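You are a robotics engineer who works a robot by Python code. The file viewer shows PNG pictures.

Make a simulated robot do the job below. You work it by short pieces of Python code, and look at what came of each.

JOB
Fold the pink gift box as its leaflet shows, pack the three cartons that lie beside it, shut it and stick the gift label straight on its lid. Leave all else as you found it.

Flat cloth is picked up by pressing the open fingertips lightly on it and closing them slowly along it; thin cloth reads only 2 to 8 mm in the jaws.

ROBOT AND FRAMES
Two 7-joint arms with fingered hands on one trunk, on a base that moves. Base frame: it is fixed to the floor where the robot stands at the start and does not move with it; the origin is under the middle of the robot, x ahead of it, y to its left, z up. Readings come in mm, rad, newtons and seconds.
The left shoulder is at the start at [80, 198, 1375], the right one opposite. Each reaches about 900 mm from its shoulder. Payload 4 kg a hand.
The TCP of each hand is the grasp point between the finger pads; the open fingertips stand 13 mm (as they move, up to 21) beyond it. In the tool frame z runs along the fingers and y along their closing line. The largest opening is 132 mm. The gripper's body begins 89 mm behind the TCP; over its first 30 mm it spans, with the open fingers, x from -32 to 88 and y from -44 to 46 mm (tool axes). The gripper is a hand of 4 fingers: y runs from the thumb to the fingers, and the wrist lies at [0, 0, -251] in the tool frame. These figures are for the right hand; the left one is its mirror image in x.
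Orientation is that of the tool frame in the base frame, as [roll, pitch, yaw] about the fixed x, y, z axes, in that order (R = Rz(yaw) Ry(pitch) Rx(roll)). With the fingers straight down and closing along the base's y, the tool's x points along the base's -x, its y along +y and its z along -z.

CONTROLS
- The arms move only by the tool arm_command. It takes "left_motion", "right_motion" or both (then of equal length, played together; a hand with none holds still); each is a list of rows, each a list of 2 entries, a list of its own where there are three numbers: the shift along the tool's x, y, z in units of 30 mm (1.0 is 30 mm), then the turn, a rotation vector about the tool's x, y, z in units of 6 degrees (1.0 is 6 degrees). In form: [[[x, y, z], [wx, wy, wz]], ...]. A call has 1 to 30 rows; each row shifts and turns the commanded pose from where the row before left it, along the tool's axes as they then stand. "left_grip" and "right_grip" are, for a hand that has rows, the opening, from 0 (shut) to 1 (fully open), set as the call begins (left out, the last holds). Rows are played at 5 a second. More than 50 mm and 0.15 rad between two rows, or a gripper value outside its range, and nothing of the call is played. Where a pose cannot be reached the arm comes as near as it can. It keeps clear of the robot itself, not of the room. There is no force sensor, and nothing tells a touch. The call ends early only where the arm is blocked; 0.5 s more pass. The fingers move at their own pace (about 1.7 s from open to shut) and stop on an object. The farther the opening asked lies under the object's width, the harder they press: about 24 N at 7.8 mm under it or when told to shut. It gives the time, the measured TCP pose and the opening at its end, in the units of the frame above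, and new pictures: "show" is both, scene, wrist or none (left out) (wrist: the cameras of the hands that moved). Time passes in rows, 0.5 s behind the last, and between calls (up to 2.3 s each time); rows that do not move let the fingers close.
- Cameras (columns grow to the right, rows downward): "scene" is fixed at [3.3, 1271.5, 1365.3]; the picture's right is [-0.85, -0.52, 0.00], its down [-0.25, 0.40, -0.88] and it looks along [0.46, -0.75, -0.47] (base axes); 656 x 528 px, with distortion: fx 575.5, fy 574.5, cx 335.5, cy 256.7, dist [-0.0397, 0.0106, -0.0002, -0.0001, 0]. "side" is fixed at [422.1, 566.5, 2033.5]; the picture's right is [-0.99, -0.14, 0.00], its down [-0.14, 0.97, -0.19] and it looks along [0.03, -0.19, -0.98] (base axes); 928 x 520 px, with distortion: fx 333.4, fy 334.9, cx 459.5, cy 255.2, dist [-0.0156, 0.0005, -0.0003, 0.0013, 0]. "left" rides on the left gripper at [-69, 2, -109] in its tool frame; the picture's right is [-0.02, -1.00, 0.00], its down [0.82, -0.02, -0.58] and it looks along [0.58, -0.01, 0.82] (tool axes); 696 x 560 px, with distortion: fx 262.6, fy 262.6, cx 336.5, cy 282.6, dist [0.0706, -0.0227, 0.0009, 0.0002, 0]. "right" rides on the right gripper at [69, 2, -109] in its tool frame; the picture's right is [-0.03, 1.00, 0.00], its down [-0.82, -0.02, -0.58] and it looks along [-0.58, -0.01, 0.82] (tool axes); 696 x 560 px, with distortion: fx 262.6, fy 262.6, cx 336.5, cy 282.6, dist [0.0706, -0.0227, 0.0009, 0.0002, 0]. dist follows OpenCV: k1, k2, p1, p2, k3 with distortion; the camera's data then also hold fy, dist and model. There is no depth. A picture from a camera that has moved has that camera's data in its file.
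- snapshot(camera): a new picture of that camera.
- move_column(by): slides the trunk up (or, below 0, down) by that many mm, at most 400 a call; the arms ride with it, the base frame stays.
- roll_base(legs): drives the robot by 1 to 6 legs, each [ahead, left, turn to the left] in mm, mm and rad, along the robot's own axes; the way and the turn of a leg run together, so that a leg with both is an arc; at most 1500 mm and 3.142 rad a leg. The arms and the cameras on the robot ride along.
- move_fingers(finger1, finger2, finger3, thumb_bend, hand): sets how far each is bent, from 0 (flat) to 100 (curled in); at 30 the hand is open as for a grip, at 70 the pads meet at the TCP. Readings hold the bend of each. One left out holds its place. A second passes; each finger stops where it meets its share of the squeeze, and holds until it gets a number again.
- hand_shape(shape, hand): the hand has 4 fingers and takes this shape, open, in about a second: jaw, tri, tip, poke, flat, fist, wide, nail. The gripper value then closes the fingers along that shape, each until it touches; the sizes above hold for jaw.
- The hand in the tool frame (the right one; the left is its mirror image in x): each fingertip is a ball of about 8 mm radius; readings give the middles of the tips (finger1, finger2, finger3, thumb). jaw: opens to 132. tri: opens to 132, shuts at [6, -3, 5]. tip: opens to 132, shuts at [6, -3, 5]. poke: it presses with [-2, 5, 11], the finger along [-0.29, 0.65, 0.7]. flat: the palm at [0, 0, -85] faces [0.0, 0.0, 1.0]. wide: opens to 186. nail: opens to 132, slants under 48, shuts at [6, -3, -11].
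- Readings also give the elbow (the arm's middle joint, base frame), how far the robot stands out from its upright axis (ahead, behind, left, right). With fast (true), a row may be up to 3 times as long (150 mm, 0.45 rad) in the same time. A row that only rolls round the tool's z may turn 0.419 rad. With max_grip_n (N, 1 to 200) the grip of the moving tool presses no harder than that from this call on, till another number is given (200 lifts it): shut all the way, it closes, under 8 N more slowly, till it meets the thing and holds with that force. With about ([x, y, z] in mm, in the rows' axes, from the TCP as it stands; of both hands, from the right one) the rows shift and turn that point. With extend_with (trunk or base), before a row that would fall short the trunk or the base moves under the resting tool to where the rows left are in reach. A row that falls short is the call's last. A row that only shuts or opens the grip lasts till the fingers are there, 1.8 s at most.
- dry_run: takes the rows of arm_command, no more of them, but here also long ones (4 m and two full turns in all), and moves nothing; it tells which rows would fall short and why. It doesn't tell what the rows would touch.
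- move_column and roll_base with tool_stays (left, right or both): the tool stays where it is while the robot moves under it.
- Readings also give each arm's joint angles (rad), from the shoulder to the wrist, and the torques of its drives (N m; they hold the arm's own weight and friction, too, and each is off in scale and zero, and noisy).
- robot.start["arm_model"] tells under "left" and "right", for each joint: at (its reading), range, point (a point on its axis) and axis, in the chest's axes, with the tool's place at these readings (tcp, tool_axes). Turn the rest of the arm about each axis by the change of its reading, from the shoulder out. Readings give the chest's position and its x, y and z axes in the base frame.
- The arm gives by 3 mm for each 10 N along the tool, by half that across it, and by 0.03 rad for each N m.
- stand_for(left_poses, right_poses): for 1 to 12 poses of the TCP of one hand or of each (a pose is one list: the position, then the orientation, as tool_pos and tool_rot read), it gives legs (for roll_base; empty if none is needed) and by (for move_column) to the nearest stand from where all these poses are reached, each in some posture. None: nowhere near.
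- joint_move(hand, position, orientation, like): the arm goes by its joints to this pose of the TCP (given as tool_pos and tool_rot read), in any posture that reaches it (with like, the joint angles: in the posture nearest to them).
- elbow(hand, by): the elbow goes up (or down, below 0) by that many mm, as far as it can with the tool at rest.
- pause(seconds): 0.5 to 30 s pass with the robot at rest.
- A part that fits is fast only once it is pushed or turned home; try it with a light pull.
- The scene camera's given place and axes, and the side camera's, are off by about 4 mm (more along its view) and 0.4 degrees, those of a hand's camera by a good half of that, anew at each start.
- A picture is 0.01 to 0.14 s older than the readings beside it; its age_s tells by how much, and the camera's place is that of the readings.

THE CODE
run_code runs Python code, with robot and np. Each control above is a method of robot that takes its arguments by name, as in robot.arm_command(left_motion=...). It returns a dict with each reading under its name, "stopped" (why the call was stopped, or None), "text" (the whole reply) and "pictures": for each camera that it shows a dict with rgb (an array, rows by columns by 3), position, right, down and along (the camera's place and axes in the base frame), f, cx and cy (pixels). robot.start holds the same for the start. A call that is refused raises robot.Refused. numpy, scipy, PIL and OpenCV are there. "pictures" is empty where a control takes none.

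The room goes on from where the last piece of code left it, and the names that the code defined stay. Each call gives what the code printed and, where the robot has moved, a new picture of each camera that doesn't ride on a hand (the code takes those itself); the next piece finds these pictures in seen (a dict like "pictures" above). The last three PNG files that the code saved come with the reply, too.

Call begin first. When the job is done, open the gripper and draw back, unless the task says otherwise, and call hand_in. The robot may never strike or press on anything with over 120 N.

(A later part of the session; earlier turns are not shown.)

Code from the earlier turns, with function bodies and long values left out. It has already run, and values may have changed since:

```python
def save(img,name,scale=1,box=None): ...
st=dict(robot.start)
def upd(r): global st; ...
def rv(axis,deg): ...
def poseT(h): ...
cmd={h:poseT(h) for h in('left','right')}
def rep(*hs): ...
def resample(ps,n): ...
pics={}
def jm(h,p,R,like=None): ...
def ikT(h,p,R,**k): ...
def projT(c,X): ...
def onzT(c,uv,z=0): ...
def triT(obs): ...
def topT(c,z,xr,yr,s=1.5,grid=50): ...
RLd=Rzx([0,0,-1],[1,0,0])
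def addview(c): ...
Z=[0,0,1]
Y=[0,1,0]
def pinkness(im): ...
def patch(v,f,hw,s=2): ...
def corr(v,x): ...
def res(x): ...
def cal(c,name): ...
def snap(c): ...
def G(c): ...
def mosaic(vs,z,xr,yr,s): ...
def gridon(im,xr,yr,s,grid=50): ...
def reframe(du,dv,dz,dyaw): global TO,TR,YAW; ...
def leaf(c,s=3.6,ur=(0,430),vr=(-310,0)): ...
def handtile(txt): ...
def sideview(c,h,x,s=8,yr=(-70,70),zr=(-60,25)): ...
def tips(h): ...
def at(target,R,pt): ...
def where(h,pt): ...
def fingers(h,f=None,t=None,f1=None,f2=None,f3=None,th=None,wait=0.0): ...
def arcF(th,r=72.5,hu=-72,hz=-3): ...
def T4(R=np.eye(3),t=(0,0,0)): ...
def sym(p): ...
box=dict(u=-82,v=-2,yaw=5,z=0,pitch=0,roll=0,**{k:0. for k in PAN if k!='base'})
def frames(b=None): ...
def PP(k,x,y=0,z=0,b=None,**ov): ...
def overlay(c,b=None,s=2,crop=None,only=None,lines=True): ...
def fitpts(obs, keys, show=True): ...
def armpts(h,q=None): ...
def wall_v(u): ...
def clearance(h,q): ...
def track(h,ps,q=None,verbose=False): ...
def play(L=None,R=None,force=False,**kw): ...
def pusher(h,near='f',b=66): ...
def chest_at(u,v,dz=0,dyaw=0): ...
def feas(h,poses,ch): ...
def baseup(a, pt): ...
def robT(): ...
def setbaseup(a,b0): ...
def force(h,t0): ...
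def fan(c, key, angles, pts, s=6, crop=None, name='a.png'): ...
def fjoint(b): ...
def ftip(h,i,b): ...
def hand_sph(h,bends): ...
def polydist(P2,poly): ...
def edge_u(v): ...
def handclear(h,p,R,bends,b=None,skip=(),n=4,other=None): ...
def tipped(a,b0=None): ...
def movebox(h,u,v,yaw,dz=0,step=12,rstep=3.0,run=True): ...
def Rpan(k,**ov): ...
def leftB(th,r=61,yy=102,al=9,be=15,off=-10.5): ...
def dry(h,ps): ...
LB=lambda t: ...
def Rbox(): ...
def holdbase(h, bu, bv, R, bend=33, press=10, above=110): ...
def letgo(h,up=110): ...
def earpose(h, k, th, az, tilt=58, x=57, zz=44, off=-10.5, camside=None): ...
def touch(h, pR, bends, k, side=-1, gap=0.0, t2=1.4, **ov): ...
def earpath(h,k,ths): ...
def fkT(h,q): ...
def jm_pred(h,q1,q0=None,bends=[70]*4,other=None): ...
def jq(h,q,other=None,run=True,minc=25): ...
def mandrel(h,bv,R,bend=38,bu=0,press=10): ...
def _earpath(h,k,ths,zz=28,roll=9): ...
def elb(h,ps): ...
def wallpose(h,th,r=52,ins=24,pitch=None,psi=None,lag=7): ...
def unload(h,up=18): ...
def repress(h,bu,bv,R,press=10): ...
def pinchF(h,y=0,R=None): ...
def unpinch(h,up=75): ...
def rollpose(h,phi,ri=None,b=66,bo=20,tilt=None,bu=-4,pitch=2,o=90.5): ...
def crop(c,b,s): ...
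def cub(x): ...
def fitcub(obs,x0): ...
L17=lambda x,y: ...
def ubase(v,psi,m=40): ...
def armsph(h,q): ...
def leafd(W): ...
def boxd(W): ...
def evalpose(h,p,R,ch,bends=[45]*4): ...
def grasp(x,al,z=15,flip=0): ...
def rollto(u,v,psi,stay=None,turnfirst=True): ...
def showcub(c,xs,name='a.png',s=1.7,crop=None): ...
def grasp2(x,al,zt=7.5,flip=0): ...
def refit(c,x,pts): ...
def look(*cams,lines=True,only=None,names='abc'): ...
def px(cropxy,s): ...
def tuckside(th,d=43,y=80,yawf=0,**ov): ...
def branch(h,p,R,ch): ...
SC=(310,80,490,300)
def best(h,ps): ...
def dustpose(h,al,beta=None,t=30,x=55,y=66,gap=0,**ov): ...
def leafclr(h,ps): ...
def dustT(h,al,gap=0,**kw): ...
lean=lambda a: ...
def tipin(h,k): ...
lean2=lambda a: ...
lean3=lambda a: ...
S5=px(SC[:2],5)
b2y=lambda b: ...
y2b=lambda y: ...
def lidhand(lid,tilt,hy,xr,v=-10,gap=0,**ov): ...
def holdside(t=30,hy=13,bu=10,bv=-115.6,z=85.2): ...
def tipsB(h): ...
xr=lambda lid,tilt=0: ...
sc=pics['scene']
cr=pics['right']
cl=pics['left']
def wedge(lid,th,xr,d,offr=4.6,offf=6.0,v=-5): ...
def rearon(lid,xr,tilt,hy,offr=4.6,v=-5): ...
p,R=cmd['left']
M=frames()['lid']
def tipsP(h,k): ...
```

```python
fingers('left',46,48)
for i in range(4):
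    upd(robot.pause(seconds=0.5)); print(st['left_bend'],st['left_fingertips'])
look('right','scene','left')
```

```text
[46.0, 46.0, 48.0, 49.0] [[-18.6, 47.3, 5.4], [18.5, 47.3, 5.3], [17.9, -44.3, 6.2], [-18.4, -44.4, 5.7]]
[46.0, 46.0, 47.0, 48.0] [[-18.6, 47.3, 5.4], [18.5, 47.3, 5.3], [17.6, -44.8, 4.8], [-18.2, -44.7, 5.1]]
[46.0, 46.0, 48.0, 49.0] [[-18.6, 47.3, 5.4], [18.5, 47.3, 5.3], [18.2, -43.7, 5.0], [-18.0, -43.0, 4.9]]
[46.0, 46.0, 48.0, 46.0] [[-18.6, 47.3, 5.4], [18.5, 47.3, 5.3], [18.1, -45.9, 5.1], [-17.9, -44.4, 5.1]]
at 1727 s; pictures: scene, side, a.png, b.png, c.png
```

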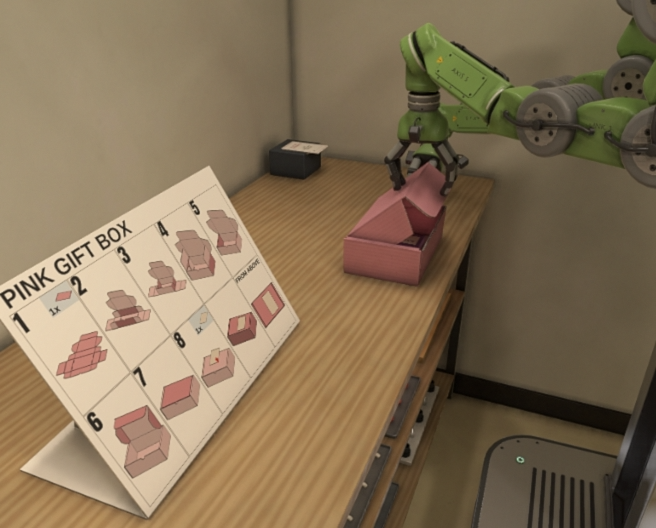

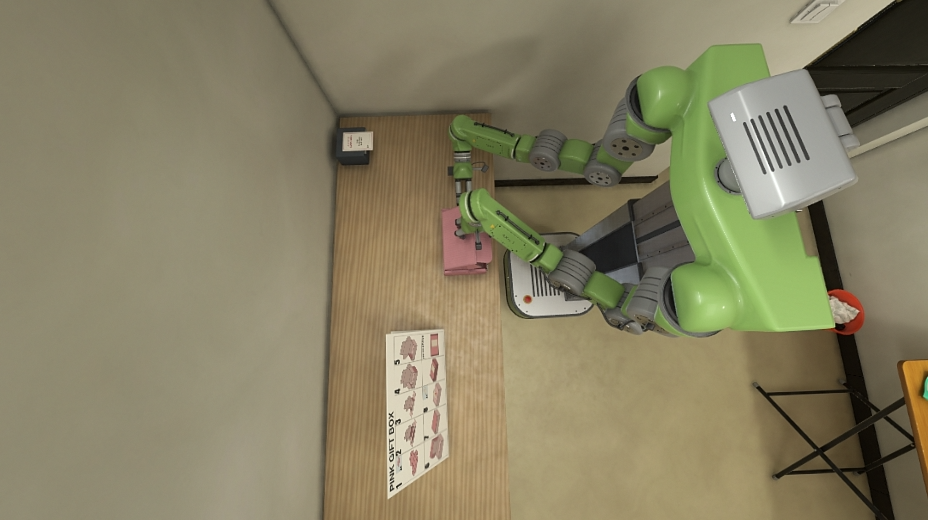

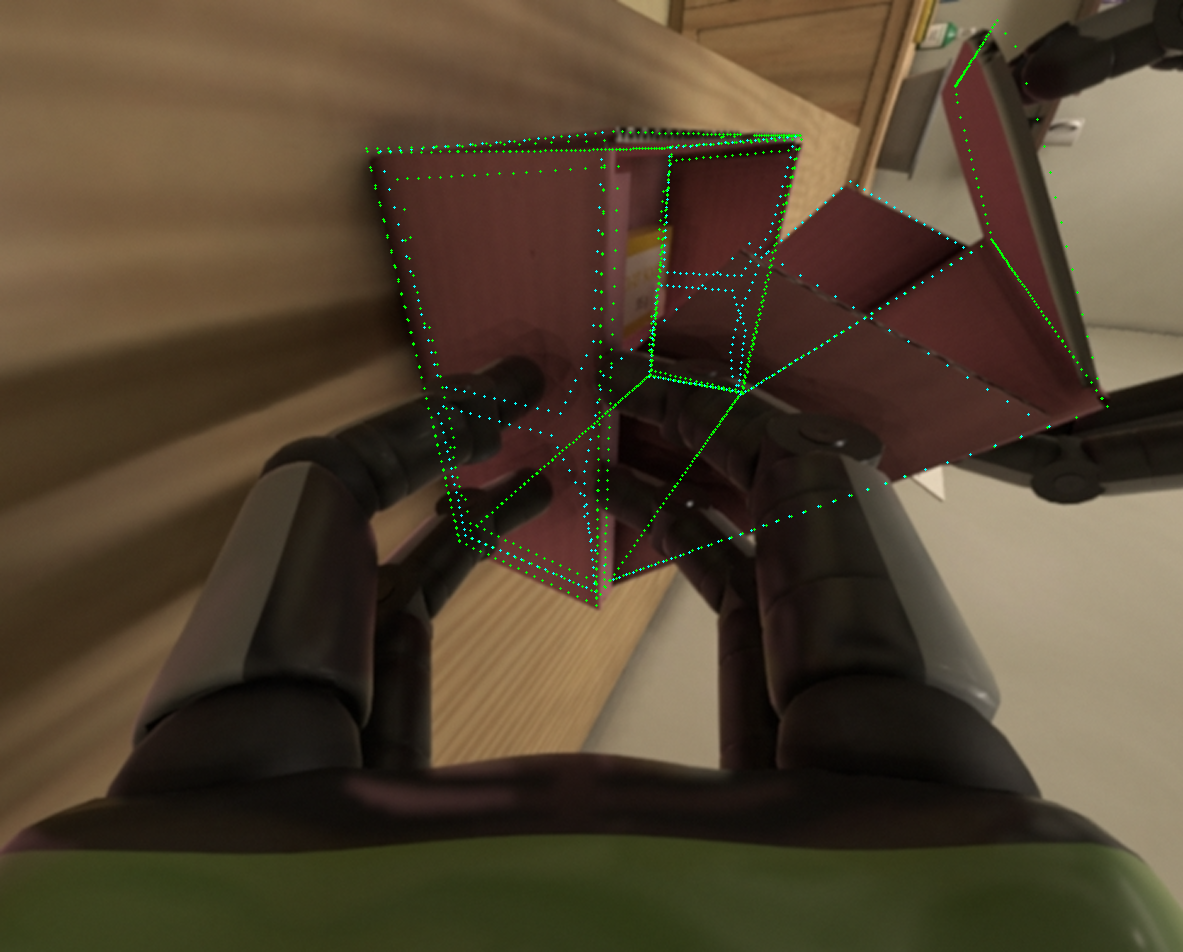

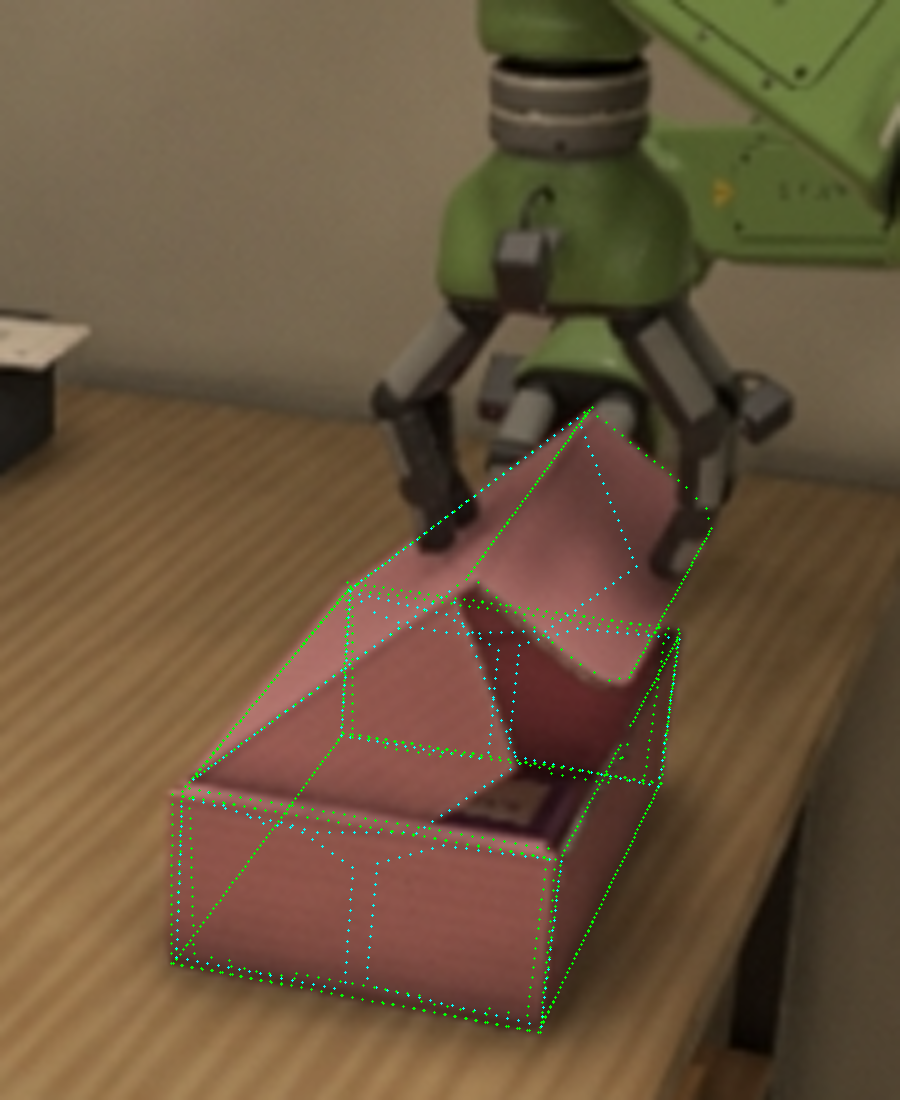

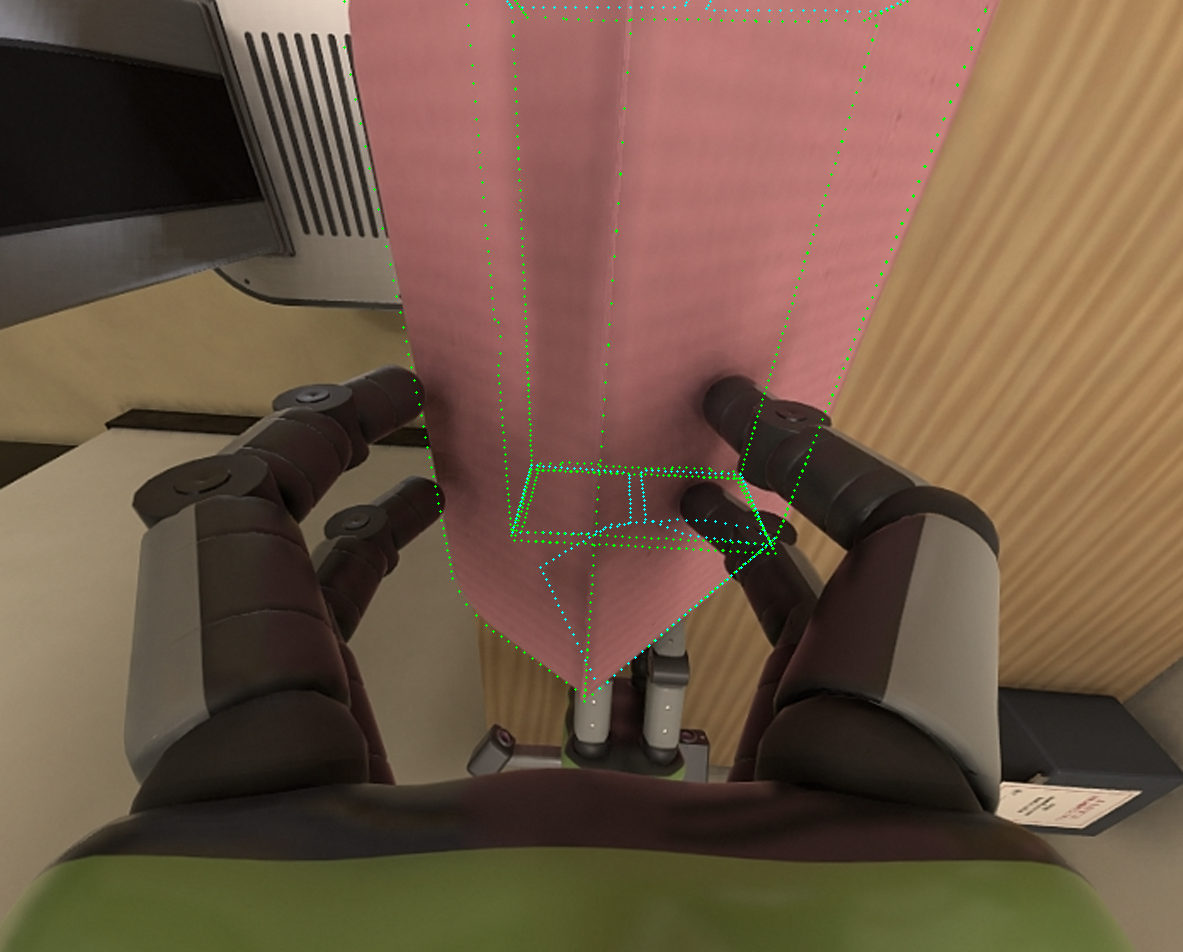

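```python
YR=44.3
for th in (77,85,93,100,107):
    _,hy,tilt=wedge(45.1,th,104,49)
    play(L=[rearon(45.1,104+8*np.radians(tilt+3)*0.5,tilt,YR)]*2)
    fingers('left',y2b(2*hy-YR),None)
    box['tuck']=th
    print(th,round(tilt,1),round(y2b(2*hy-YR),1),st['left_bend'],tipsP('left','lid')[2:].tolist(),tipsP('left','tuck')[:2].tolist())
upd(robot.pause(seconds=0.5)); rep('left')
look('right','scene','left')
```

```text
77 -2.4 55.0 [55.0, 55.0, 48.0, 48.0] [[103.2, -25.8, -6.2], [103.9, 10.5, -4.4]] [[48.0, 11.2, -5.6], [48.4, -24.8, -5.6]]
85 2.1 57.1 [57.0, 57.0, 48.0, 48.0] [[105.0, -24.2, -5.5], [105.0, 12.5, -4.4]] [[47.9, 12.2, -7.7], [47.5, -23.8, -8.1]]
93 6.7 59.4 [59.0, 60.0, 48.0, 49.0] [[105.8, -25.3, -5.9], [104.0, 11.1, -5.8]] [[46.9, 11.4, -7.4], [46.6, -25.0, -5.7]]
100 10.8 61.6 [59.0, 60.0, 49.0, 49.0] [[104.8, -24.7, -4.9], [106.2, 11.1, -5.0]] [[51.6, 10.6, -10.5], [49.0, -25.0, -8.8]]
107 14.9 63.9 [63.0, 62.0, 49.0, 49.0] [[103.7, -25.2, -3.4], [104.8, 12.5, -4.2]] [[49.6, 11.6, -8.7], [52.0, -24.7, -8.0]]
left p [-105.   125.6  144.2] err [-0.1 -2.  -0.3] [ 0.   0.2 -0. ] q [-0.75 -0.36  1.32  0.99  0.6  -2.2  -1.67] w 47.4 [64.0, 65.0, 47.0, 47.0]
at 1738 s; pictures: scene, side, a.png, b.png, c.png
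```

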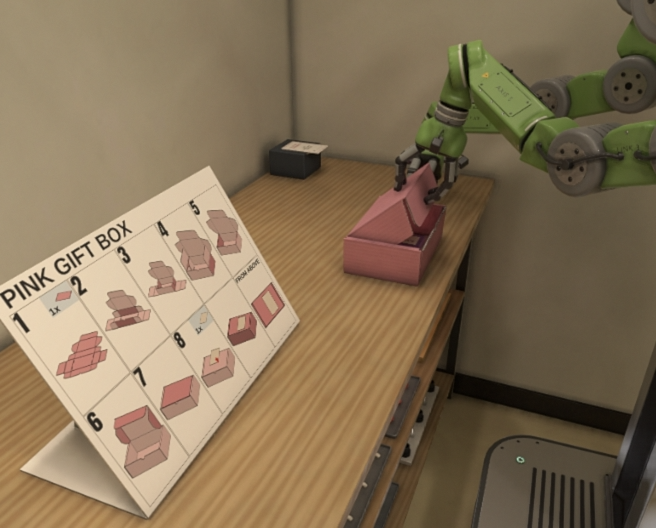

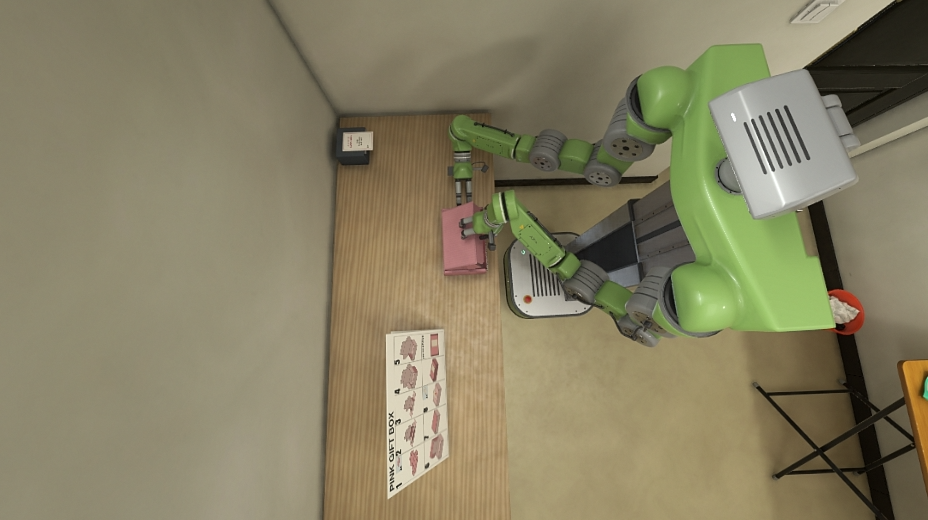

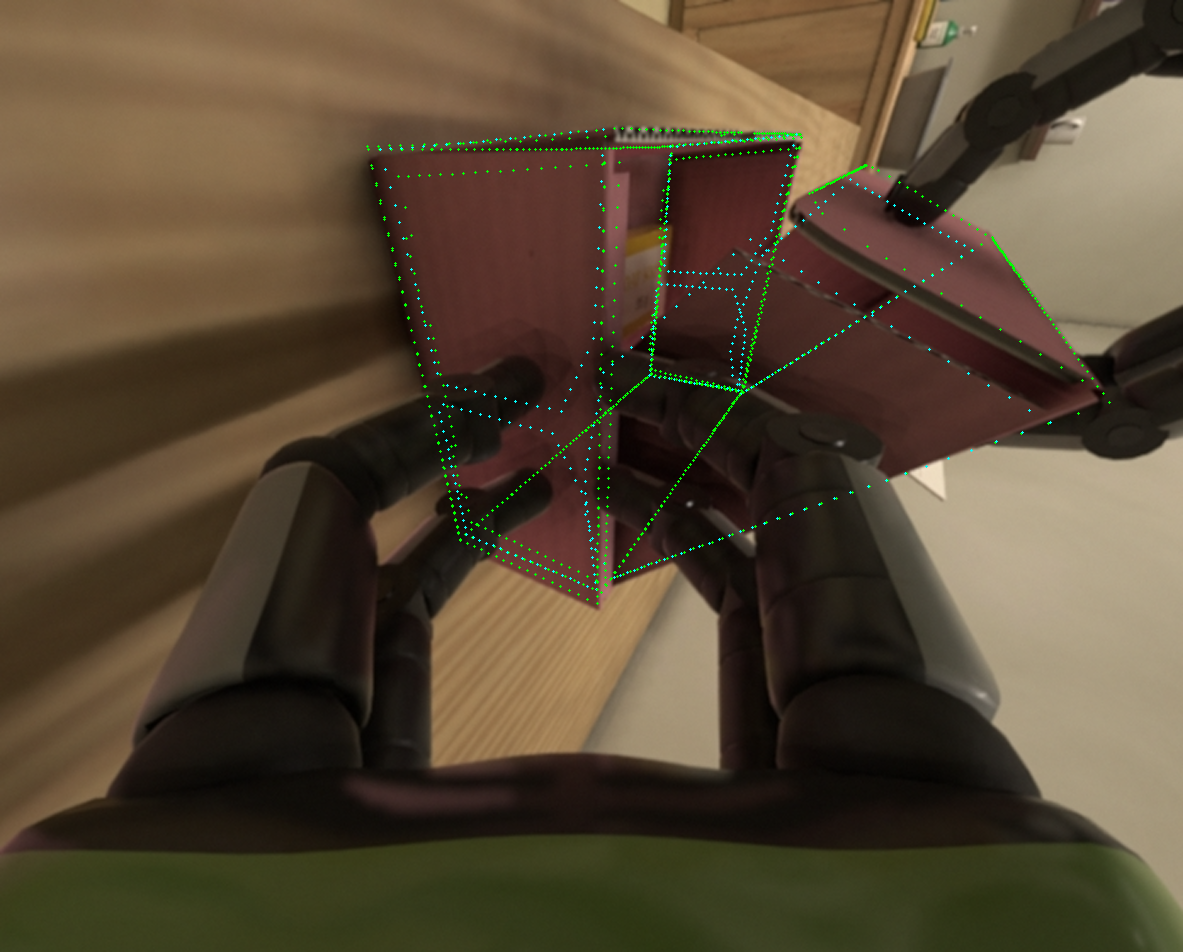

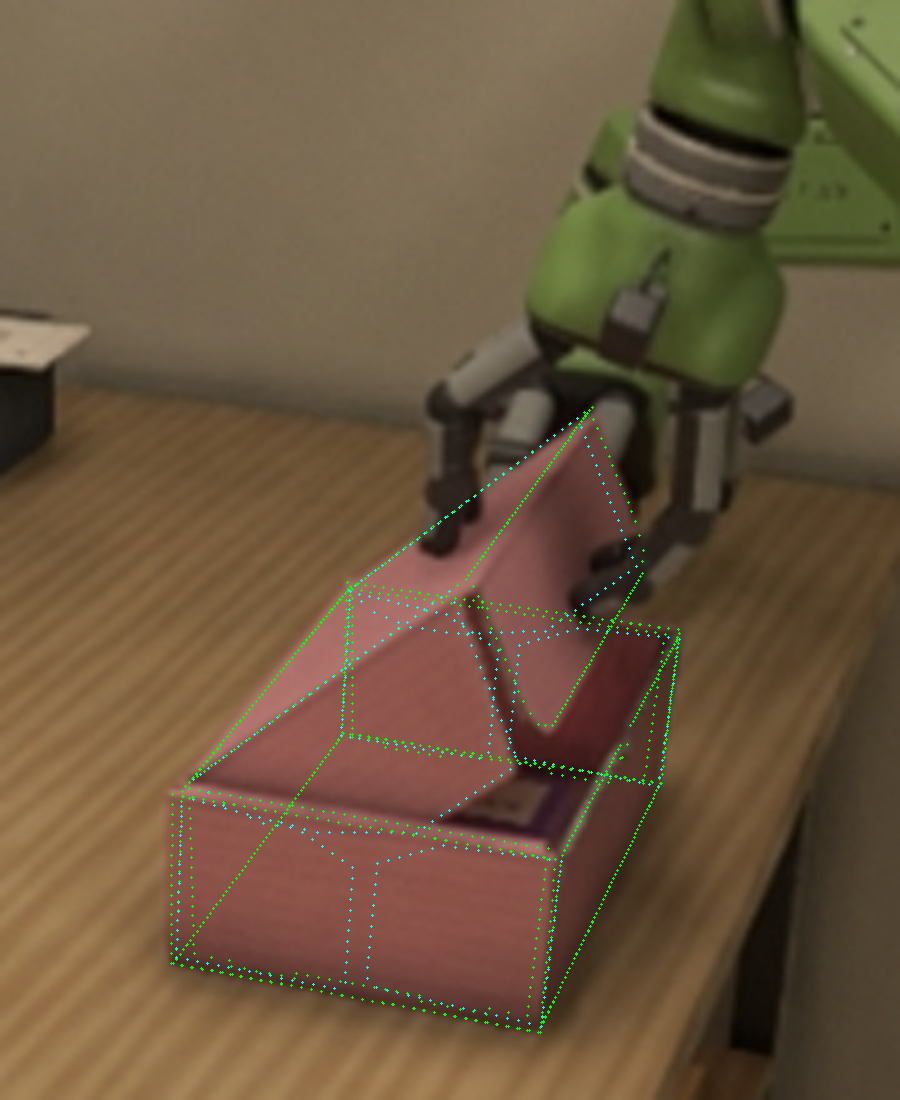

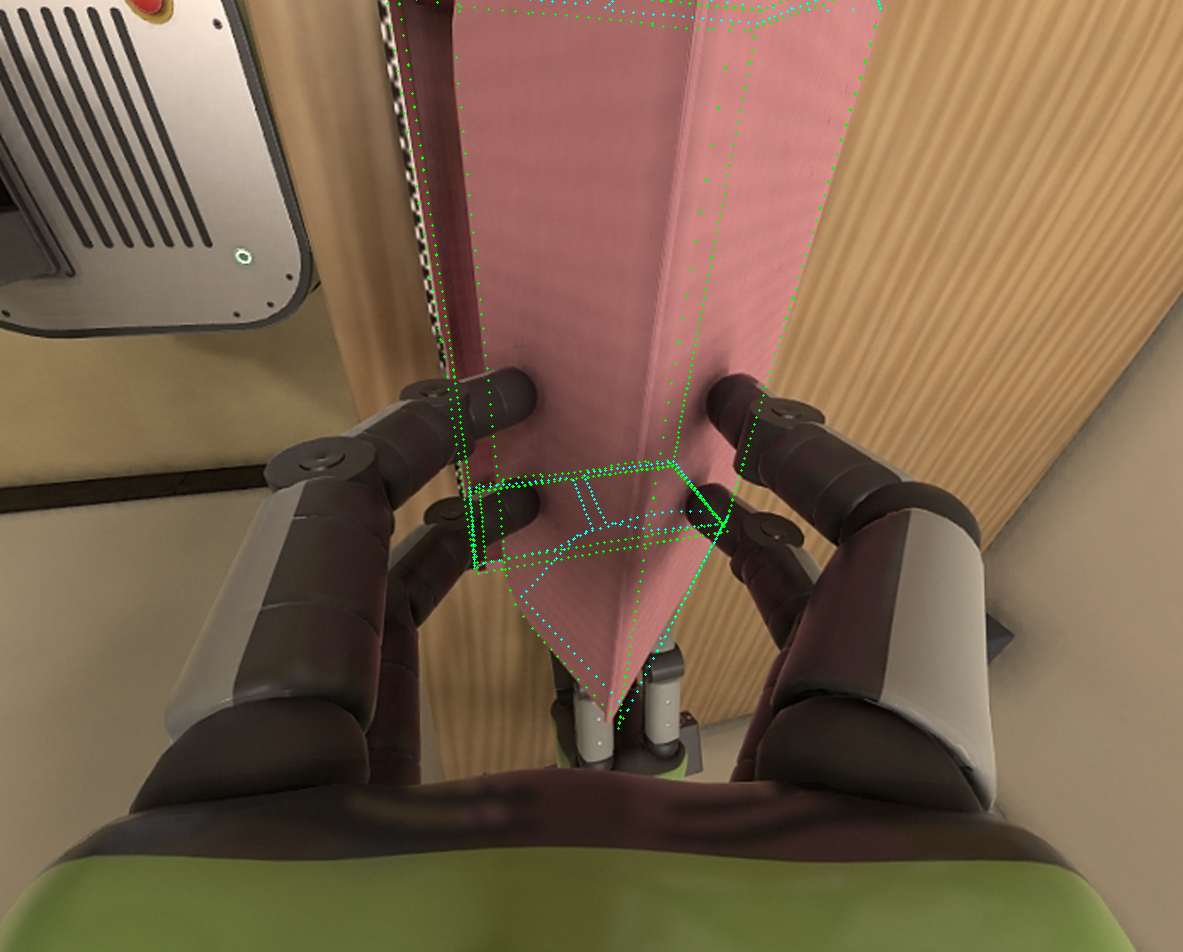

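```python
def swing(h,dang,n,c=None):
    c=PP('lid',0,0,0) if c is None else c; p,R=cmd[h]; ax=Rbox()[:,1]
    return [(c+rv(ax,-a)@(p-c),rv(ax,-a)@R) for a in np.linspace(0,dang,n+1)[1:]]
box['lid']=46.3
ps=swing('left',10.5,6); print(elb('left',ps),best('left',ps))
play(L=ps); box['lid']=56.8; rep('left'); print(PP('tuck',70,0)-PP('F',75,20), tipsB('left'))
look('right','scene','left')
```

```text
[np.float64(-0.42), np.float64(-0.44), np.float64(-0.46), np.float64(-0.47), np.float64(-0.48), np.float64(-0.48)] [0.51, 0.55, 0.59, 0.62, 0.65, 0.68]
left p [-114.5  125.8  121.7] err [ 1.1 -1.8 -0.4] [ 0.1 -0.2 -0.1] q [-0.86 -0.49  1.22  1.19  0.32 -1.97 -1.71] w 51.9 [61.0, 63.0, 48.0, 48.0]
[ 8.75 19.95  9.39] [[-72.9  11.1 107.3]
 [-67.  -24.5 107.7]
 [-11.6 -25.2 136.7]
 [-11.8  12.2 135.8]]
at 1740 s; pictures: scene, side, a.png, b.png, c.png
```

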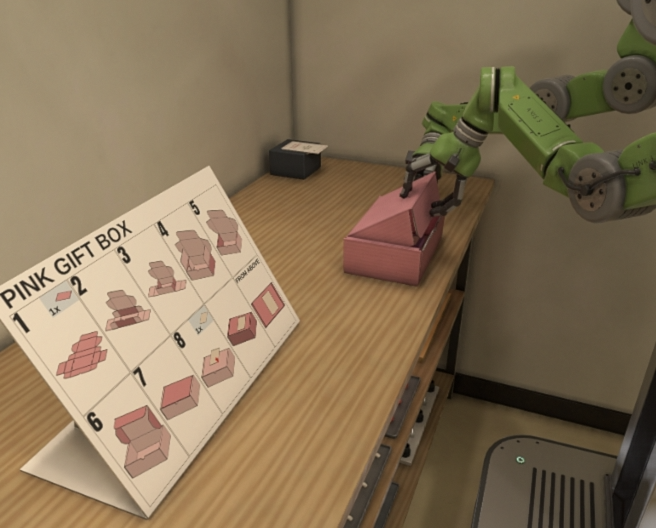

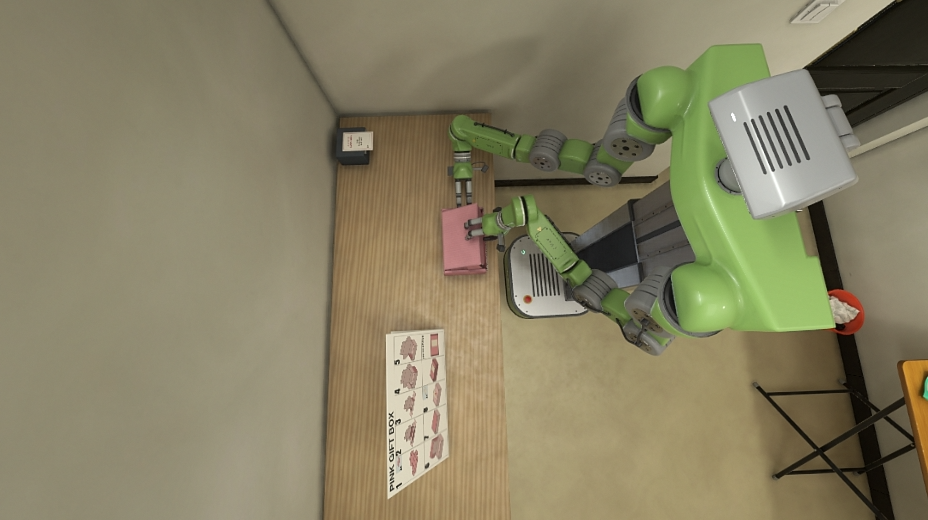

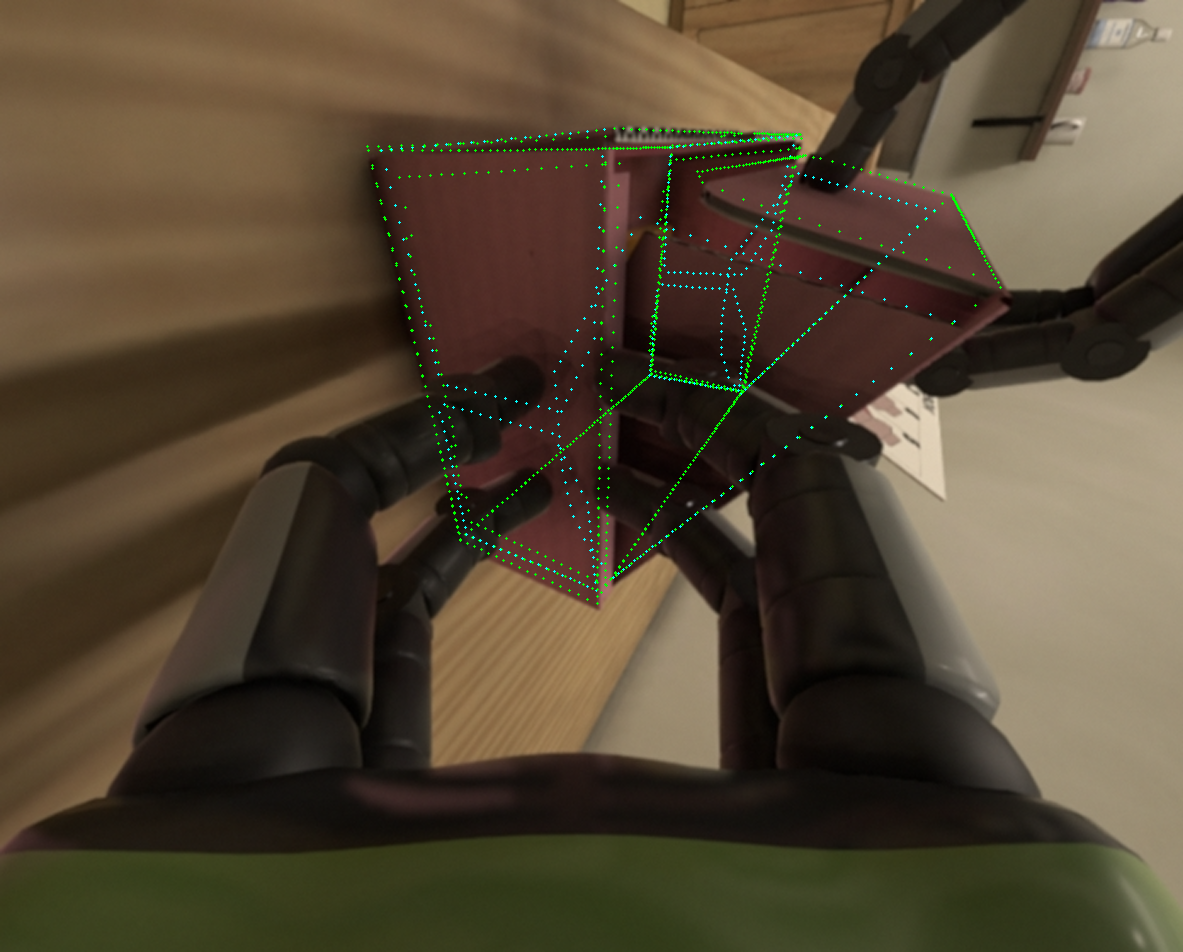

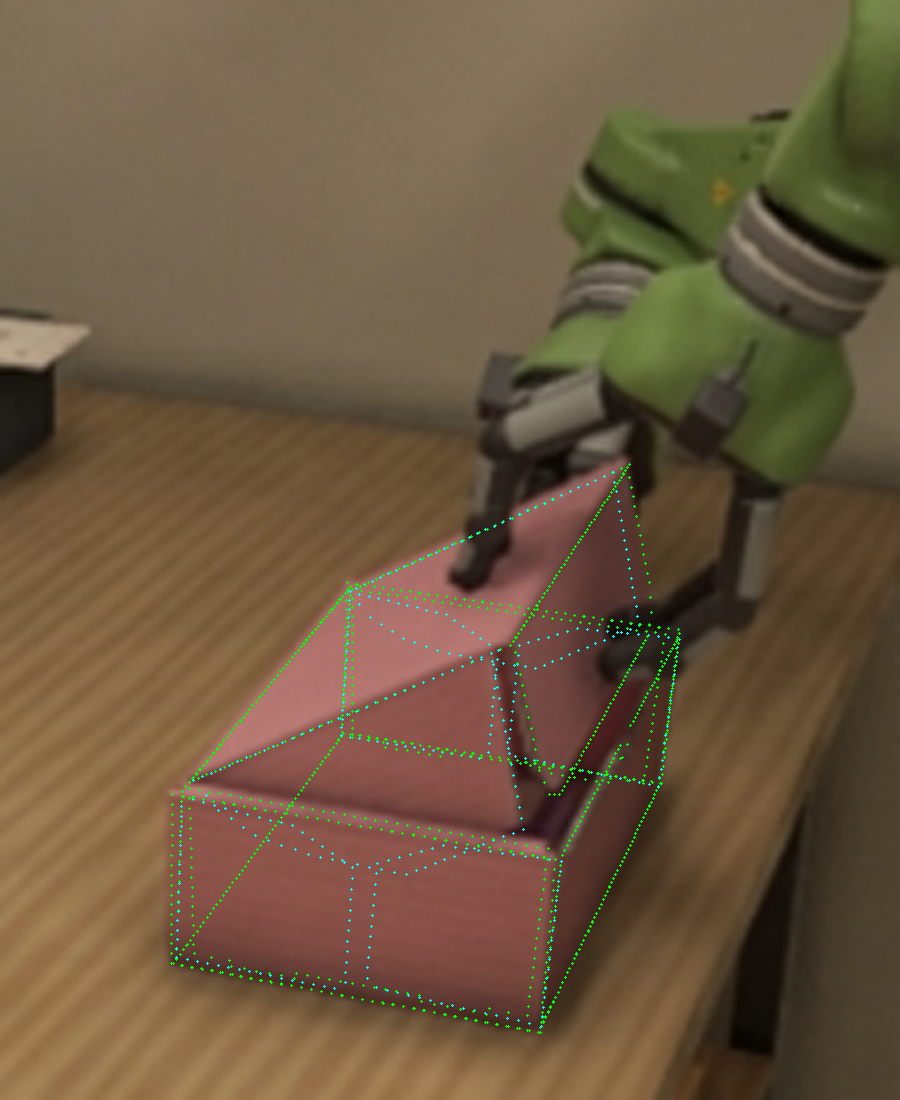

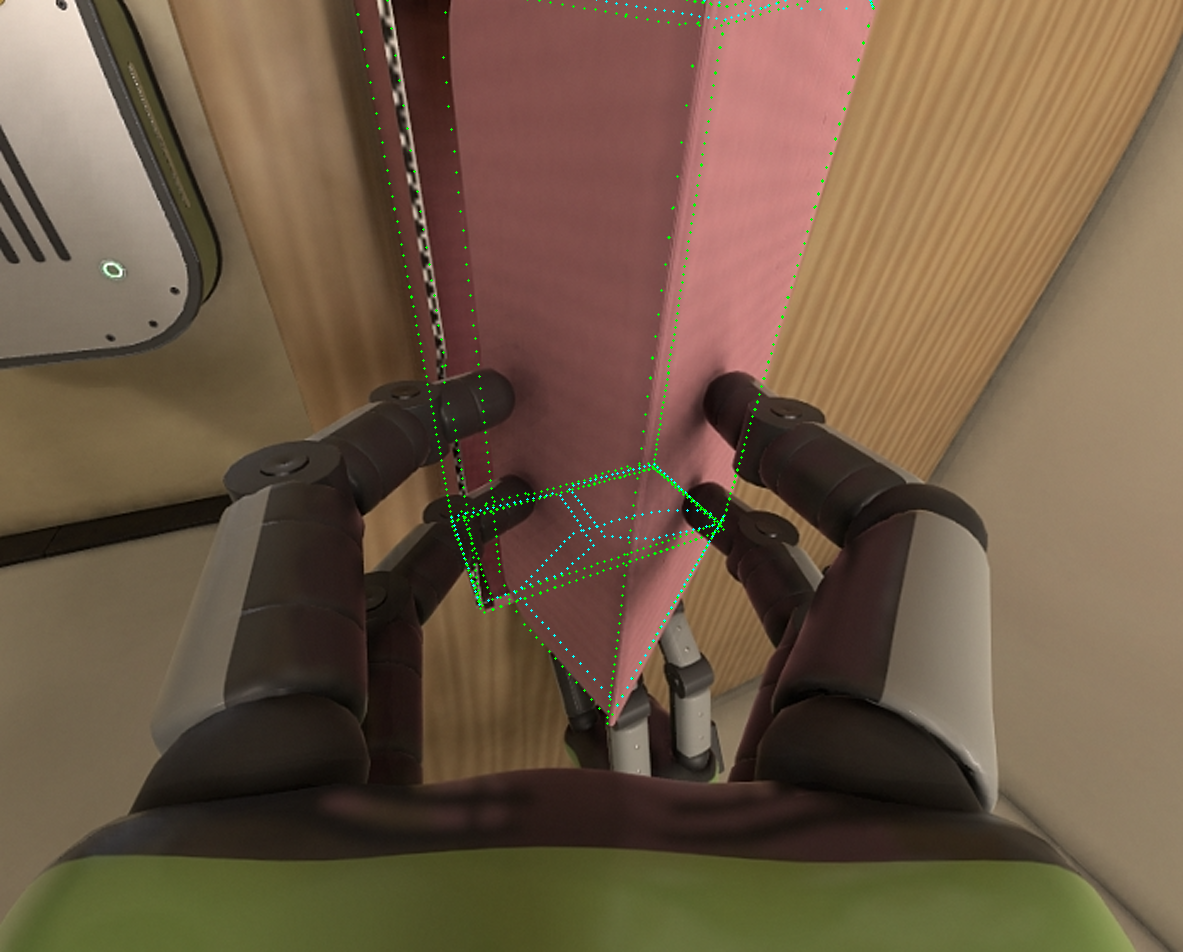

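```python
ps=swing('left',8,5); play(L=ps); box['lid']=64.5; rep('left'); print(PP('tuck',70,0)-PP('F',75,20), tipsB('left'))
look('right','scene','left')
```

```text
left p [-119.2  126.4  102.8] err [ 1.7 -1.4 -1. ] [ 0.2 -0.2 -0.3] q [-0.94 -0.56  1.12  1.28  0.1  -1.79 -1.71] w 47.7 [63.0, 62.0, 49.0, 50.0]
[ 8.77 19.95 -9.6 ] [[-74.   11.6  86.7]
 [-70.1 -24.3  84.6]
 [-19.7 -25.3 121. ]
 [-20.7  12.9 121.2]]
at 1741 s; pictures: scene, side, a.png, b.png, c.png
```

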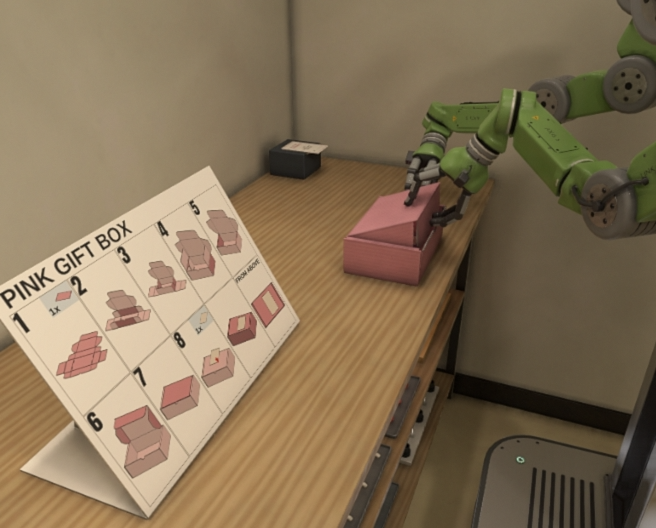

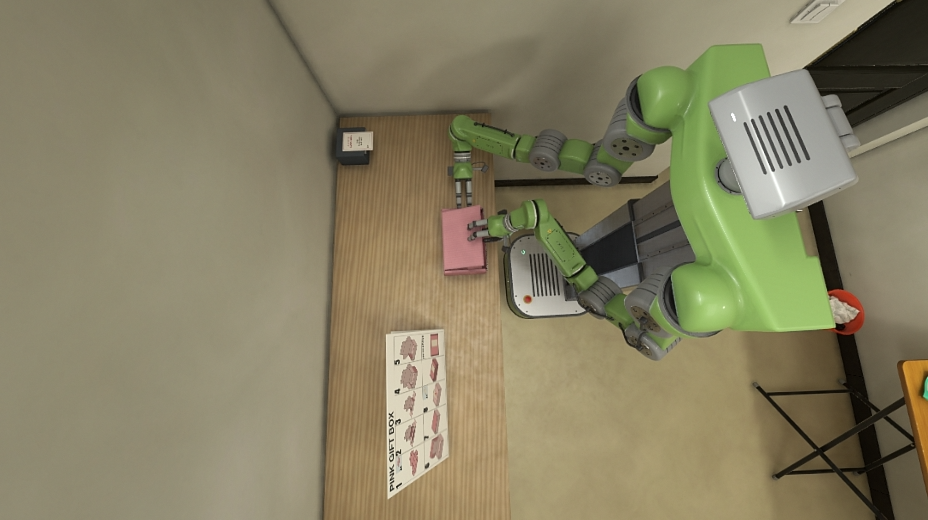

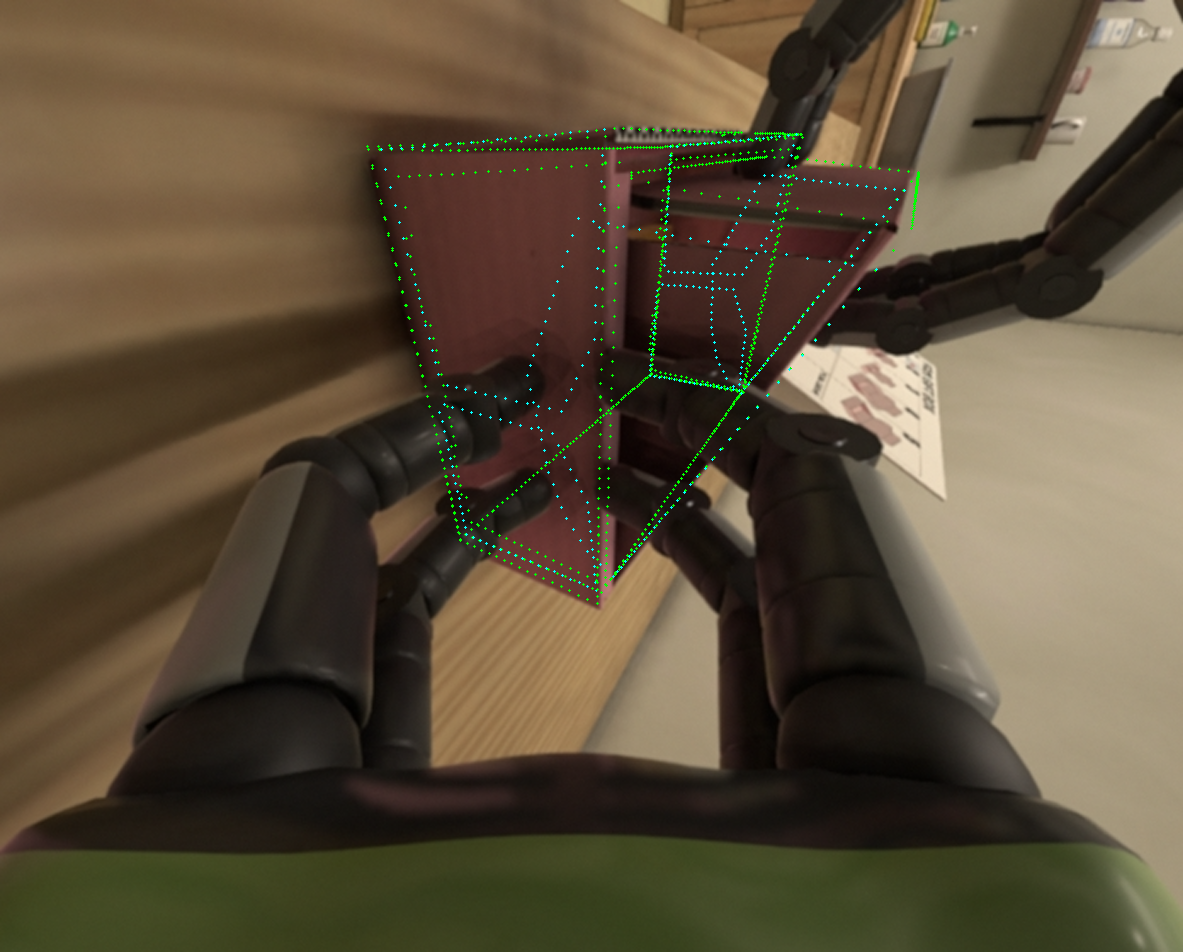

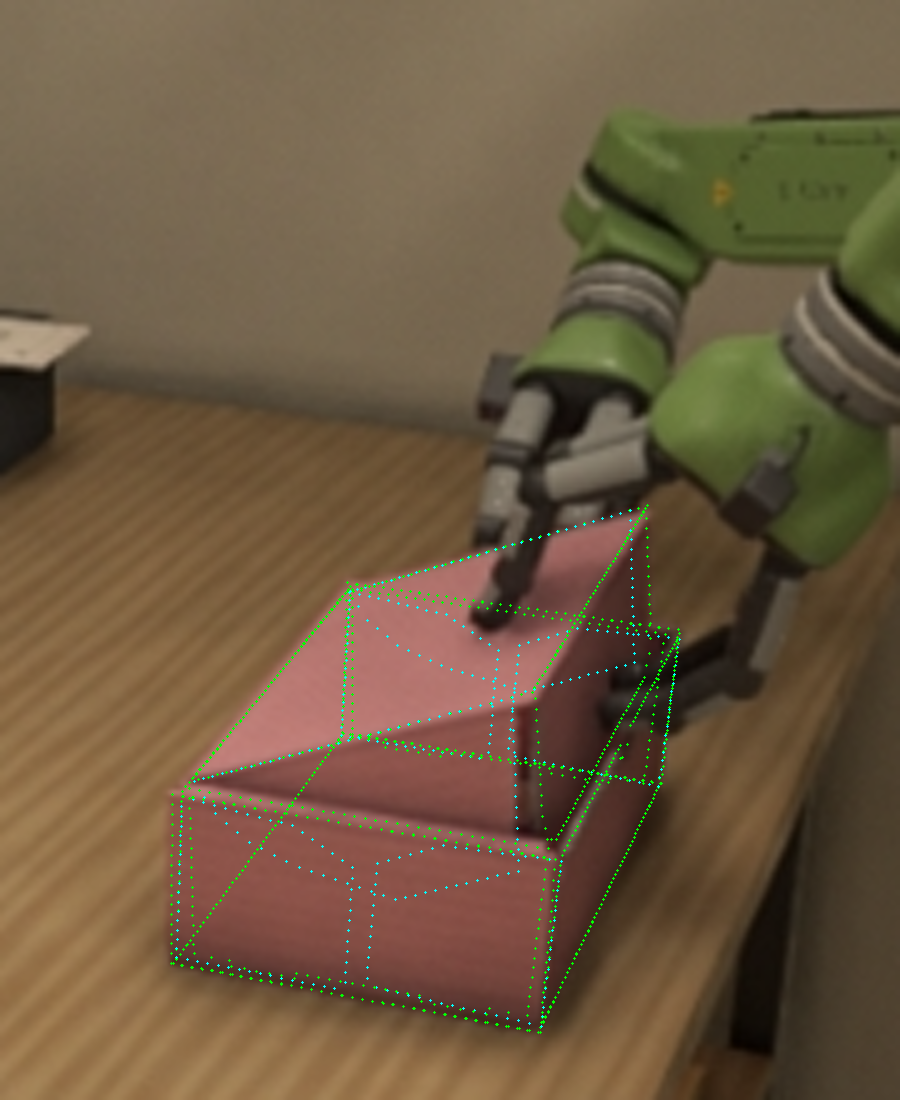

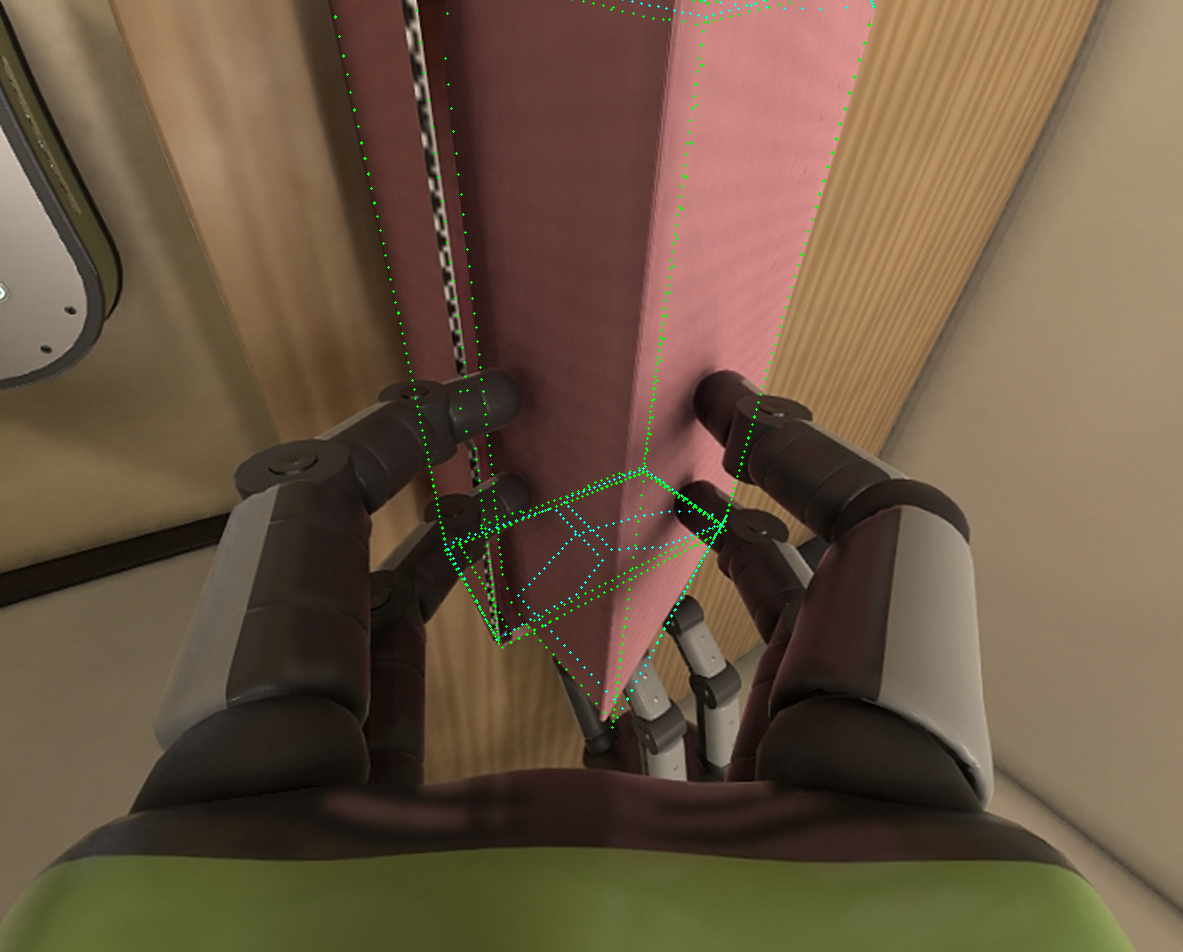

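```python
p,R=cmd['left']; M=frames()['lid']; cr_=((p+R@[0,-YR,5]-M[:3,3])@M[:3,:3]); print(cr_)
tilt0=33.4; x0=cr_[0]; off0=-cr_[2]
ps=[rearon(64.5+4*t,x0-8*np.radians(19*t),tilt0-15*t,YR,offr=off0) for t in np.linspace(0,1,7)[1:]]
play(L=ps); fingers('left',45,None); box.update(lid=68.5,tuck=100); rep('left'); print(tipsB('left'))
look('right','scene','left')
```

```text
[105.16  -5.    -6.25]
left p [-124.   126.9  108.7] err [ 1.5 -0.8  1.4] [-0.1 -0.5  0.3] q [-0.82 -0.46  1.24  1.11  0.44 -2.04 -1.69] w 77.8 [45.0, 46.0, 48.0, 48.0]
[[-107.9   11.9   88.2]
 [-105.2  -23.2   85.5]
 [ -19.1  -23.4  118.1]
 [ -20.    11.7  118. ]]
at 1744 s; pictures: scene, side, a.png, b.png, c.png
```

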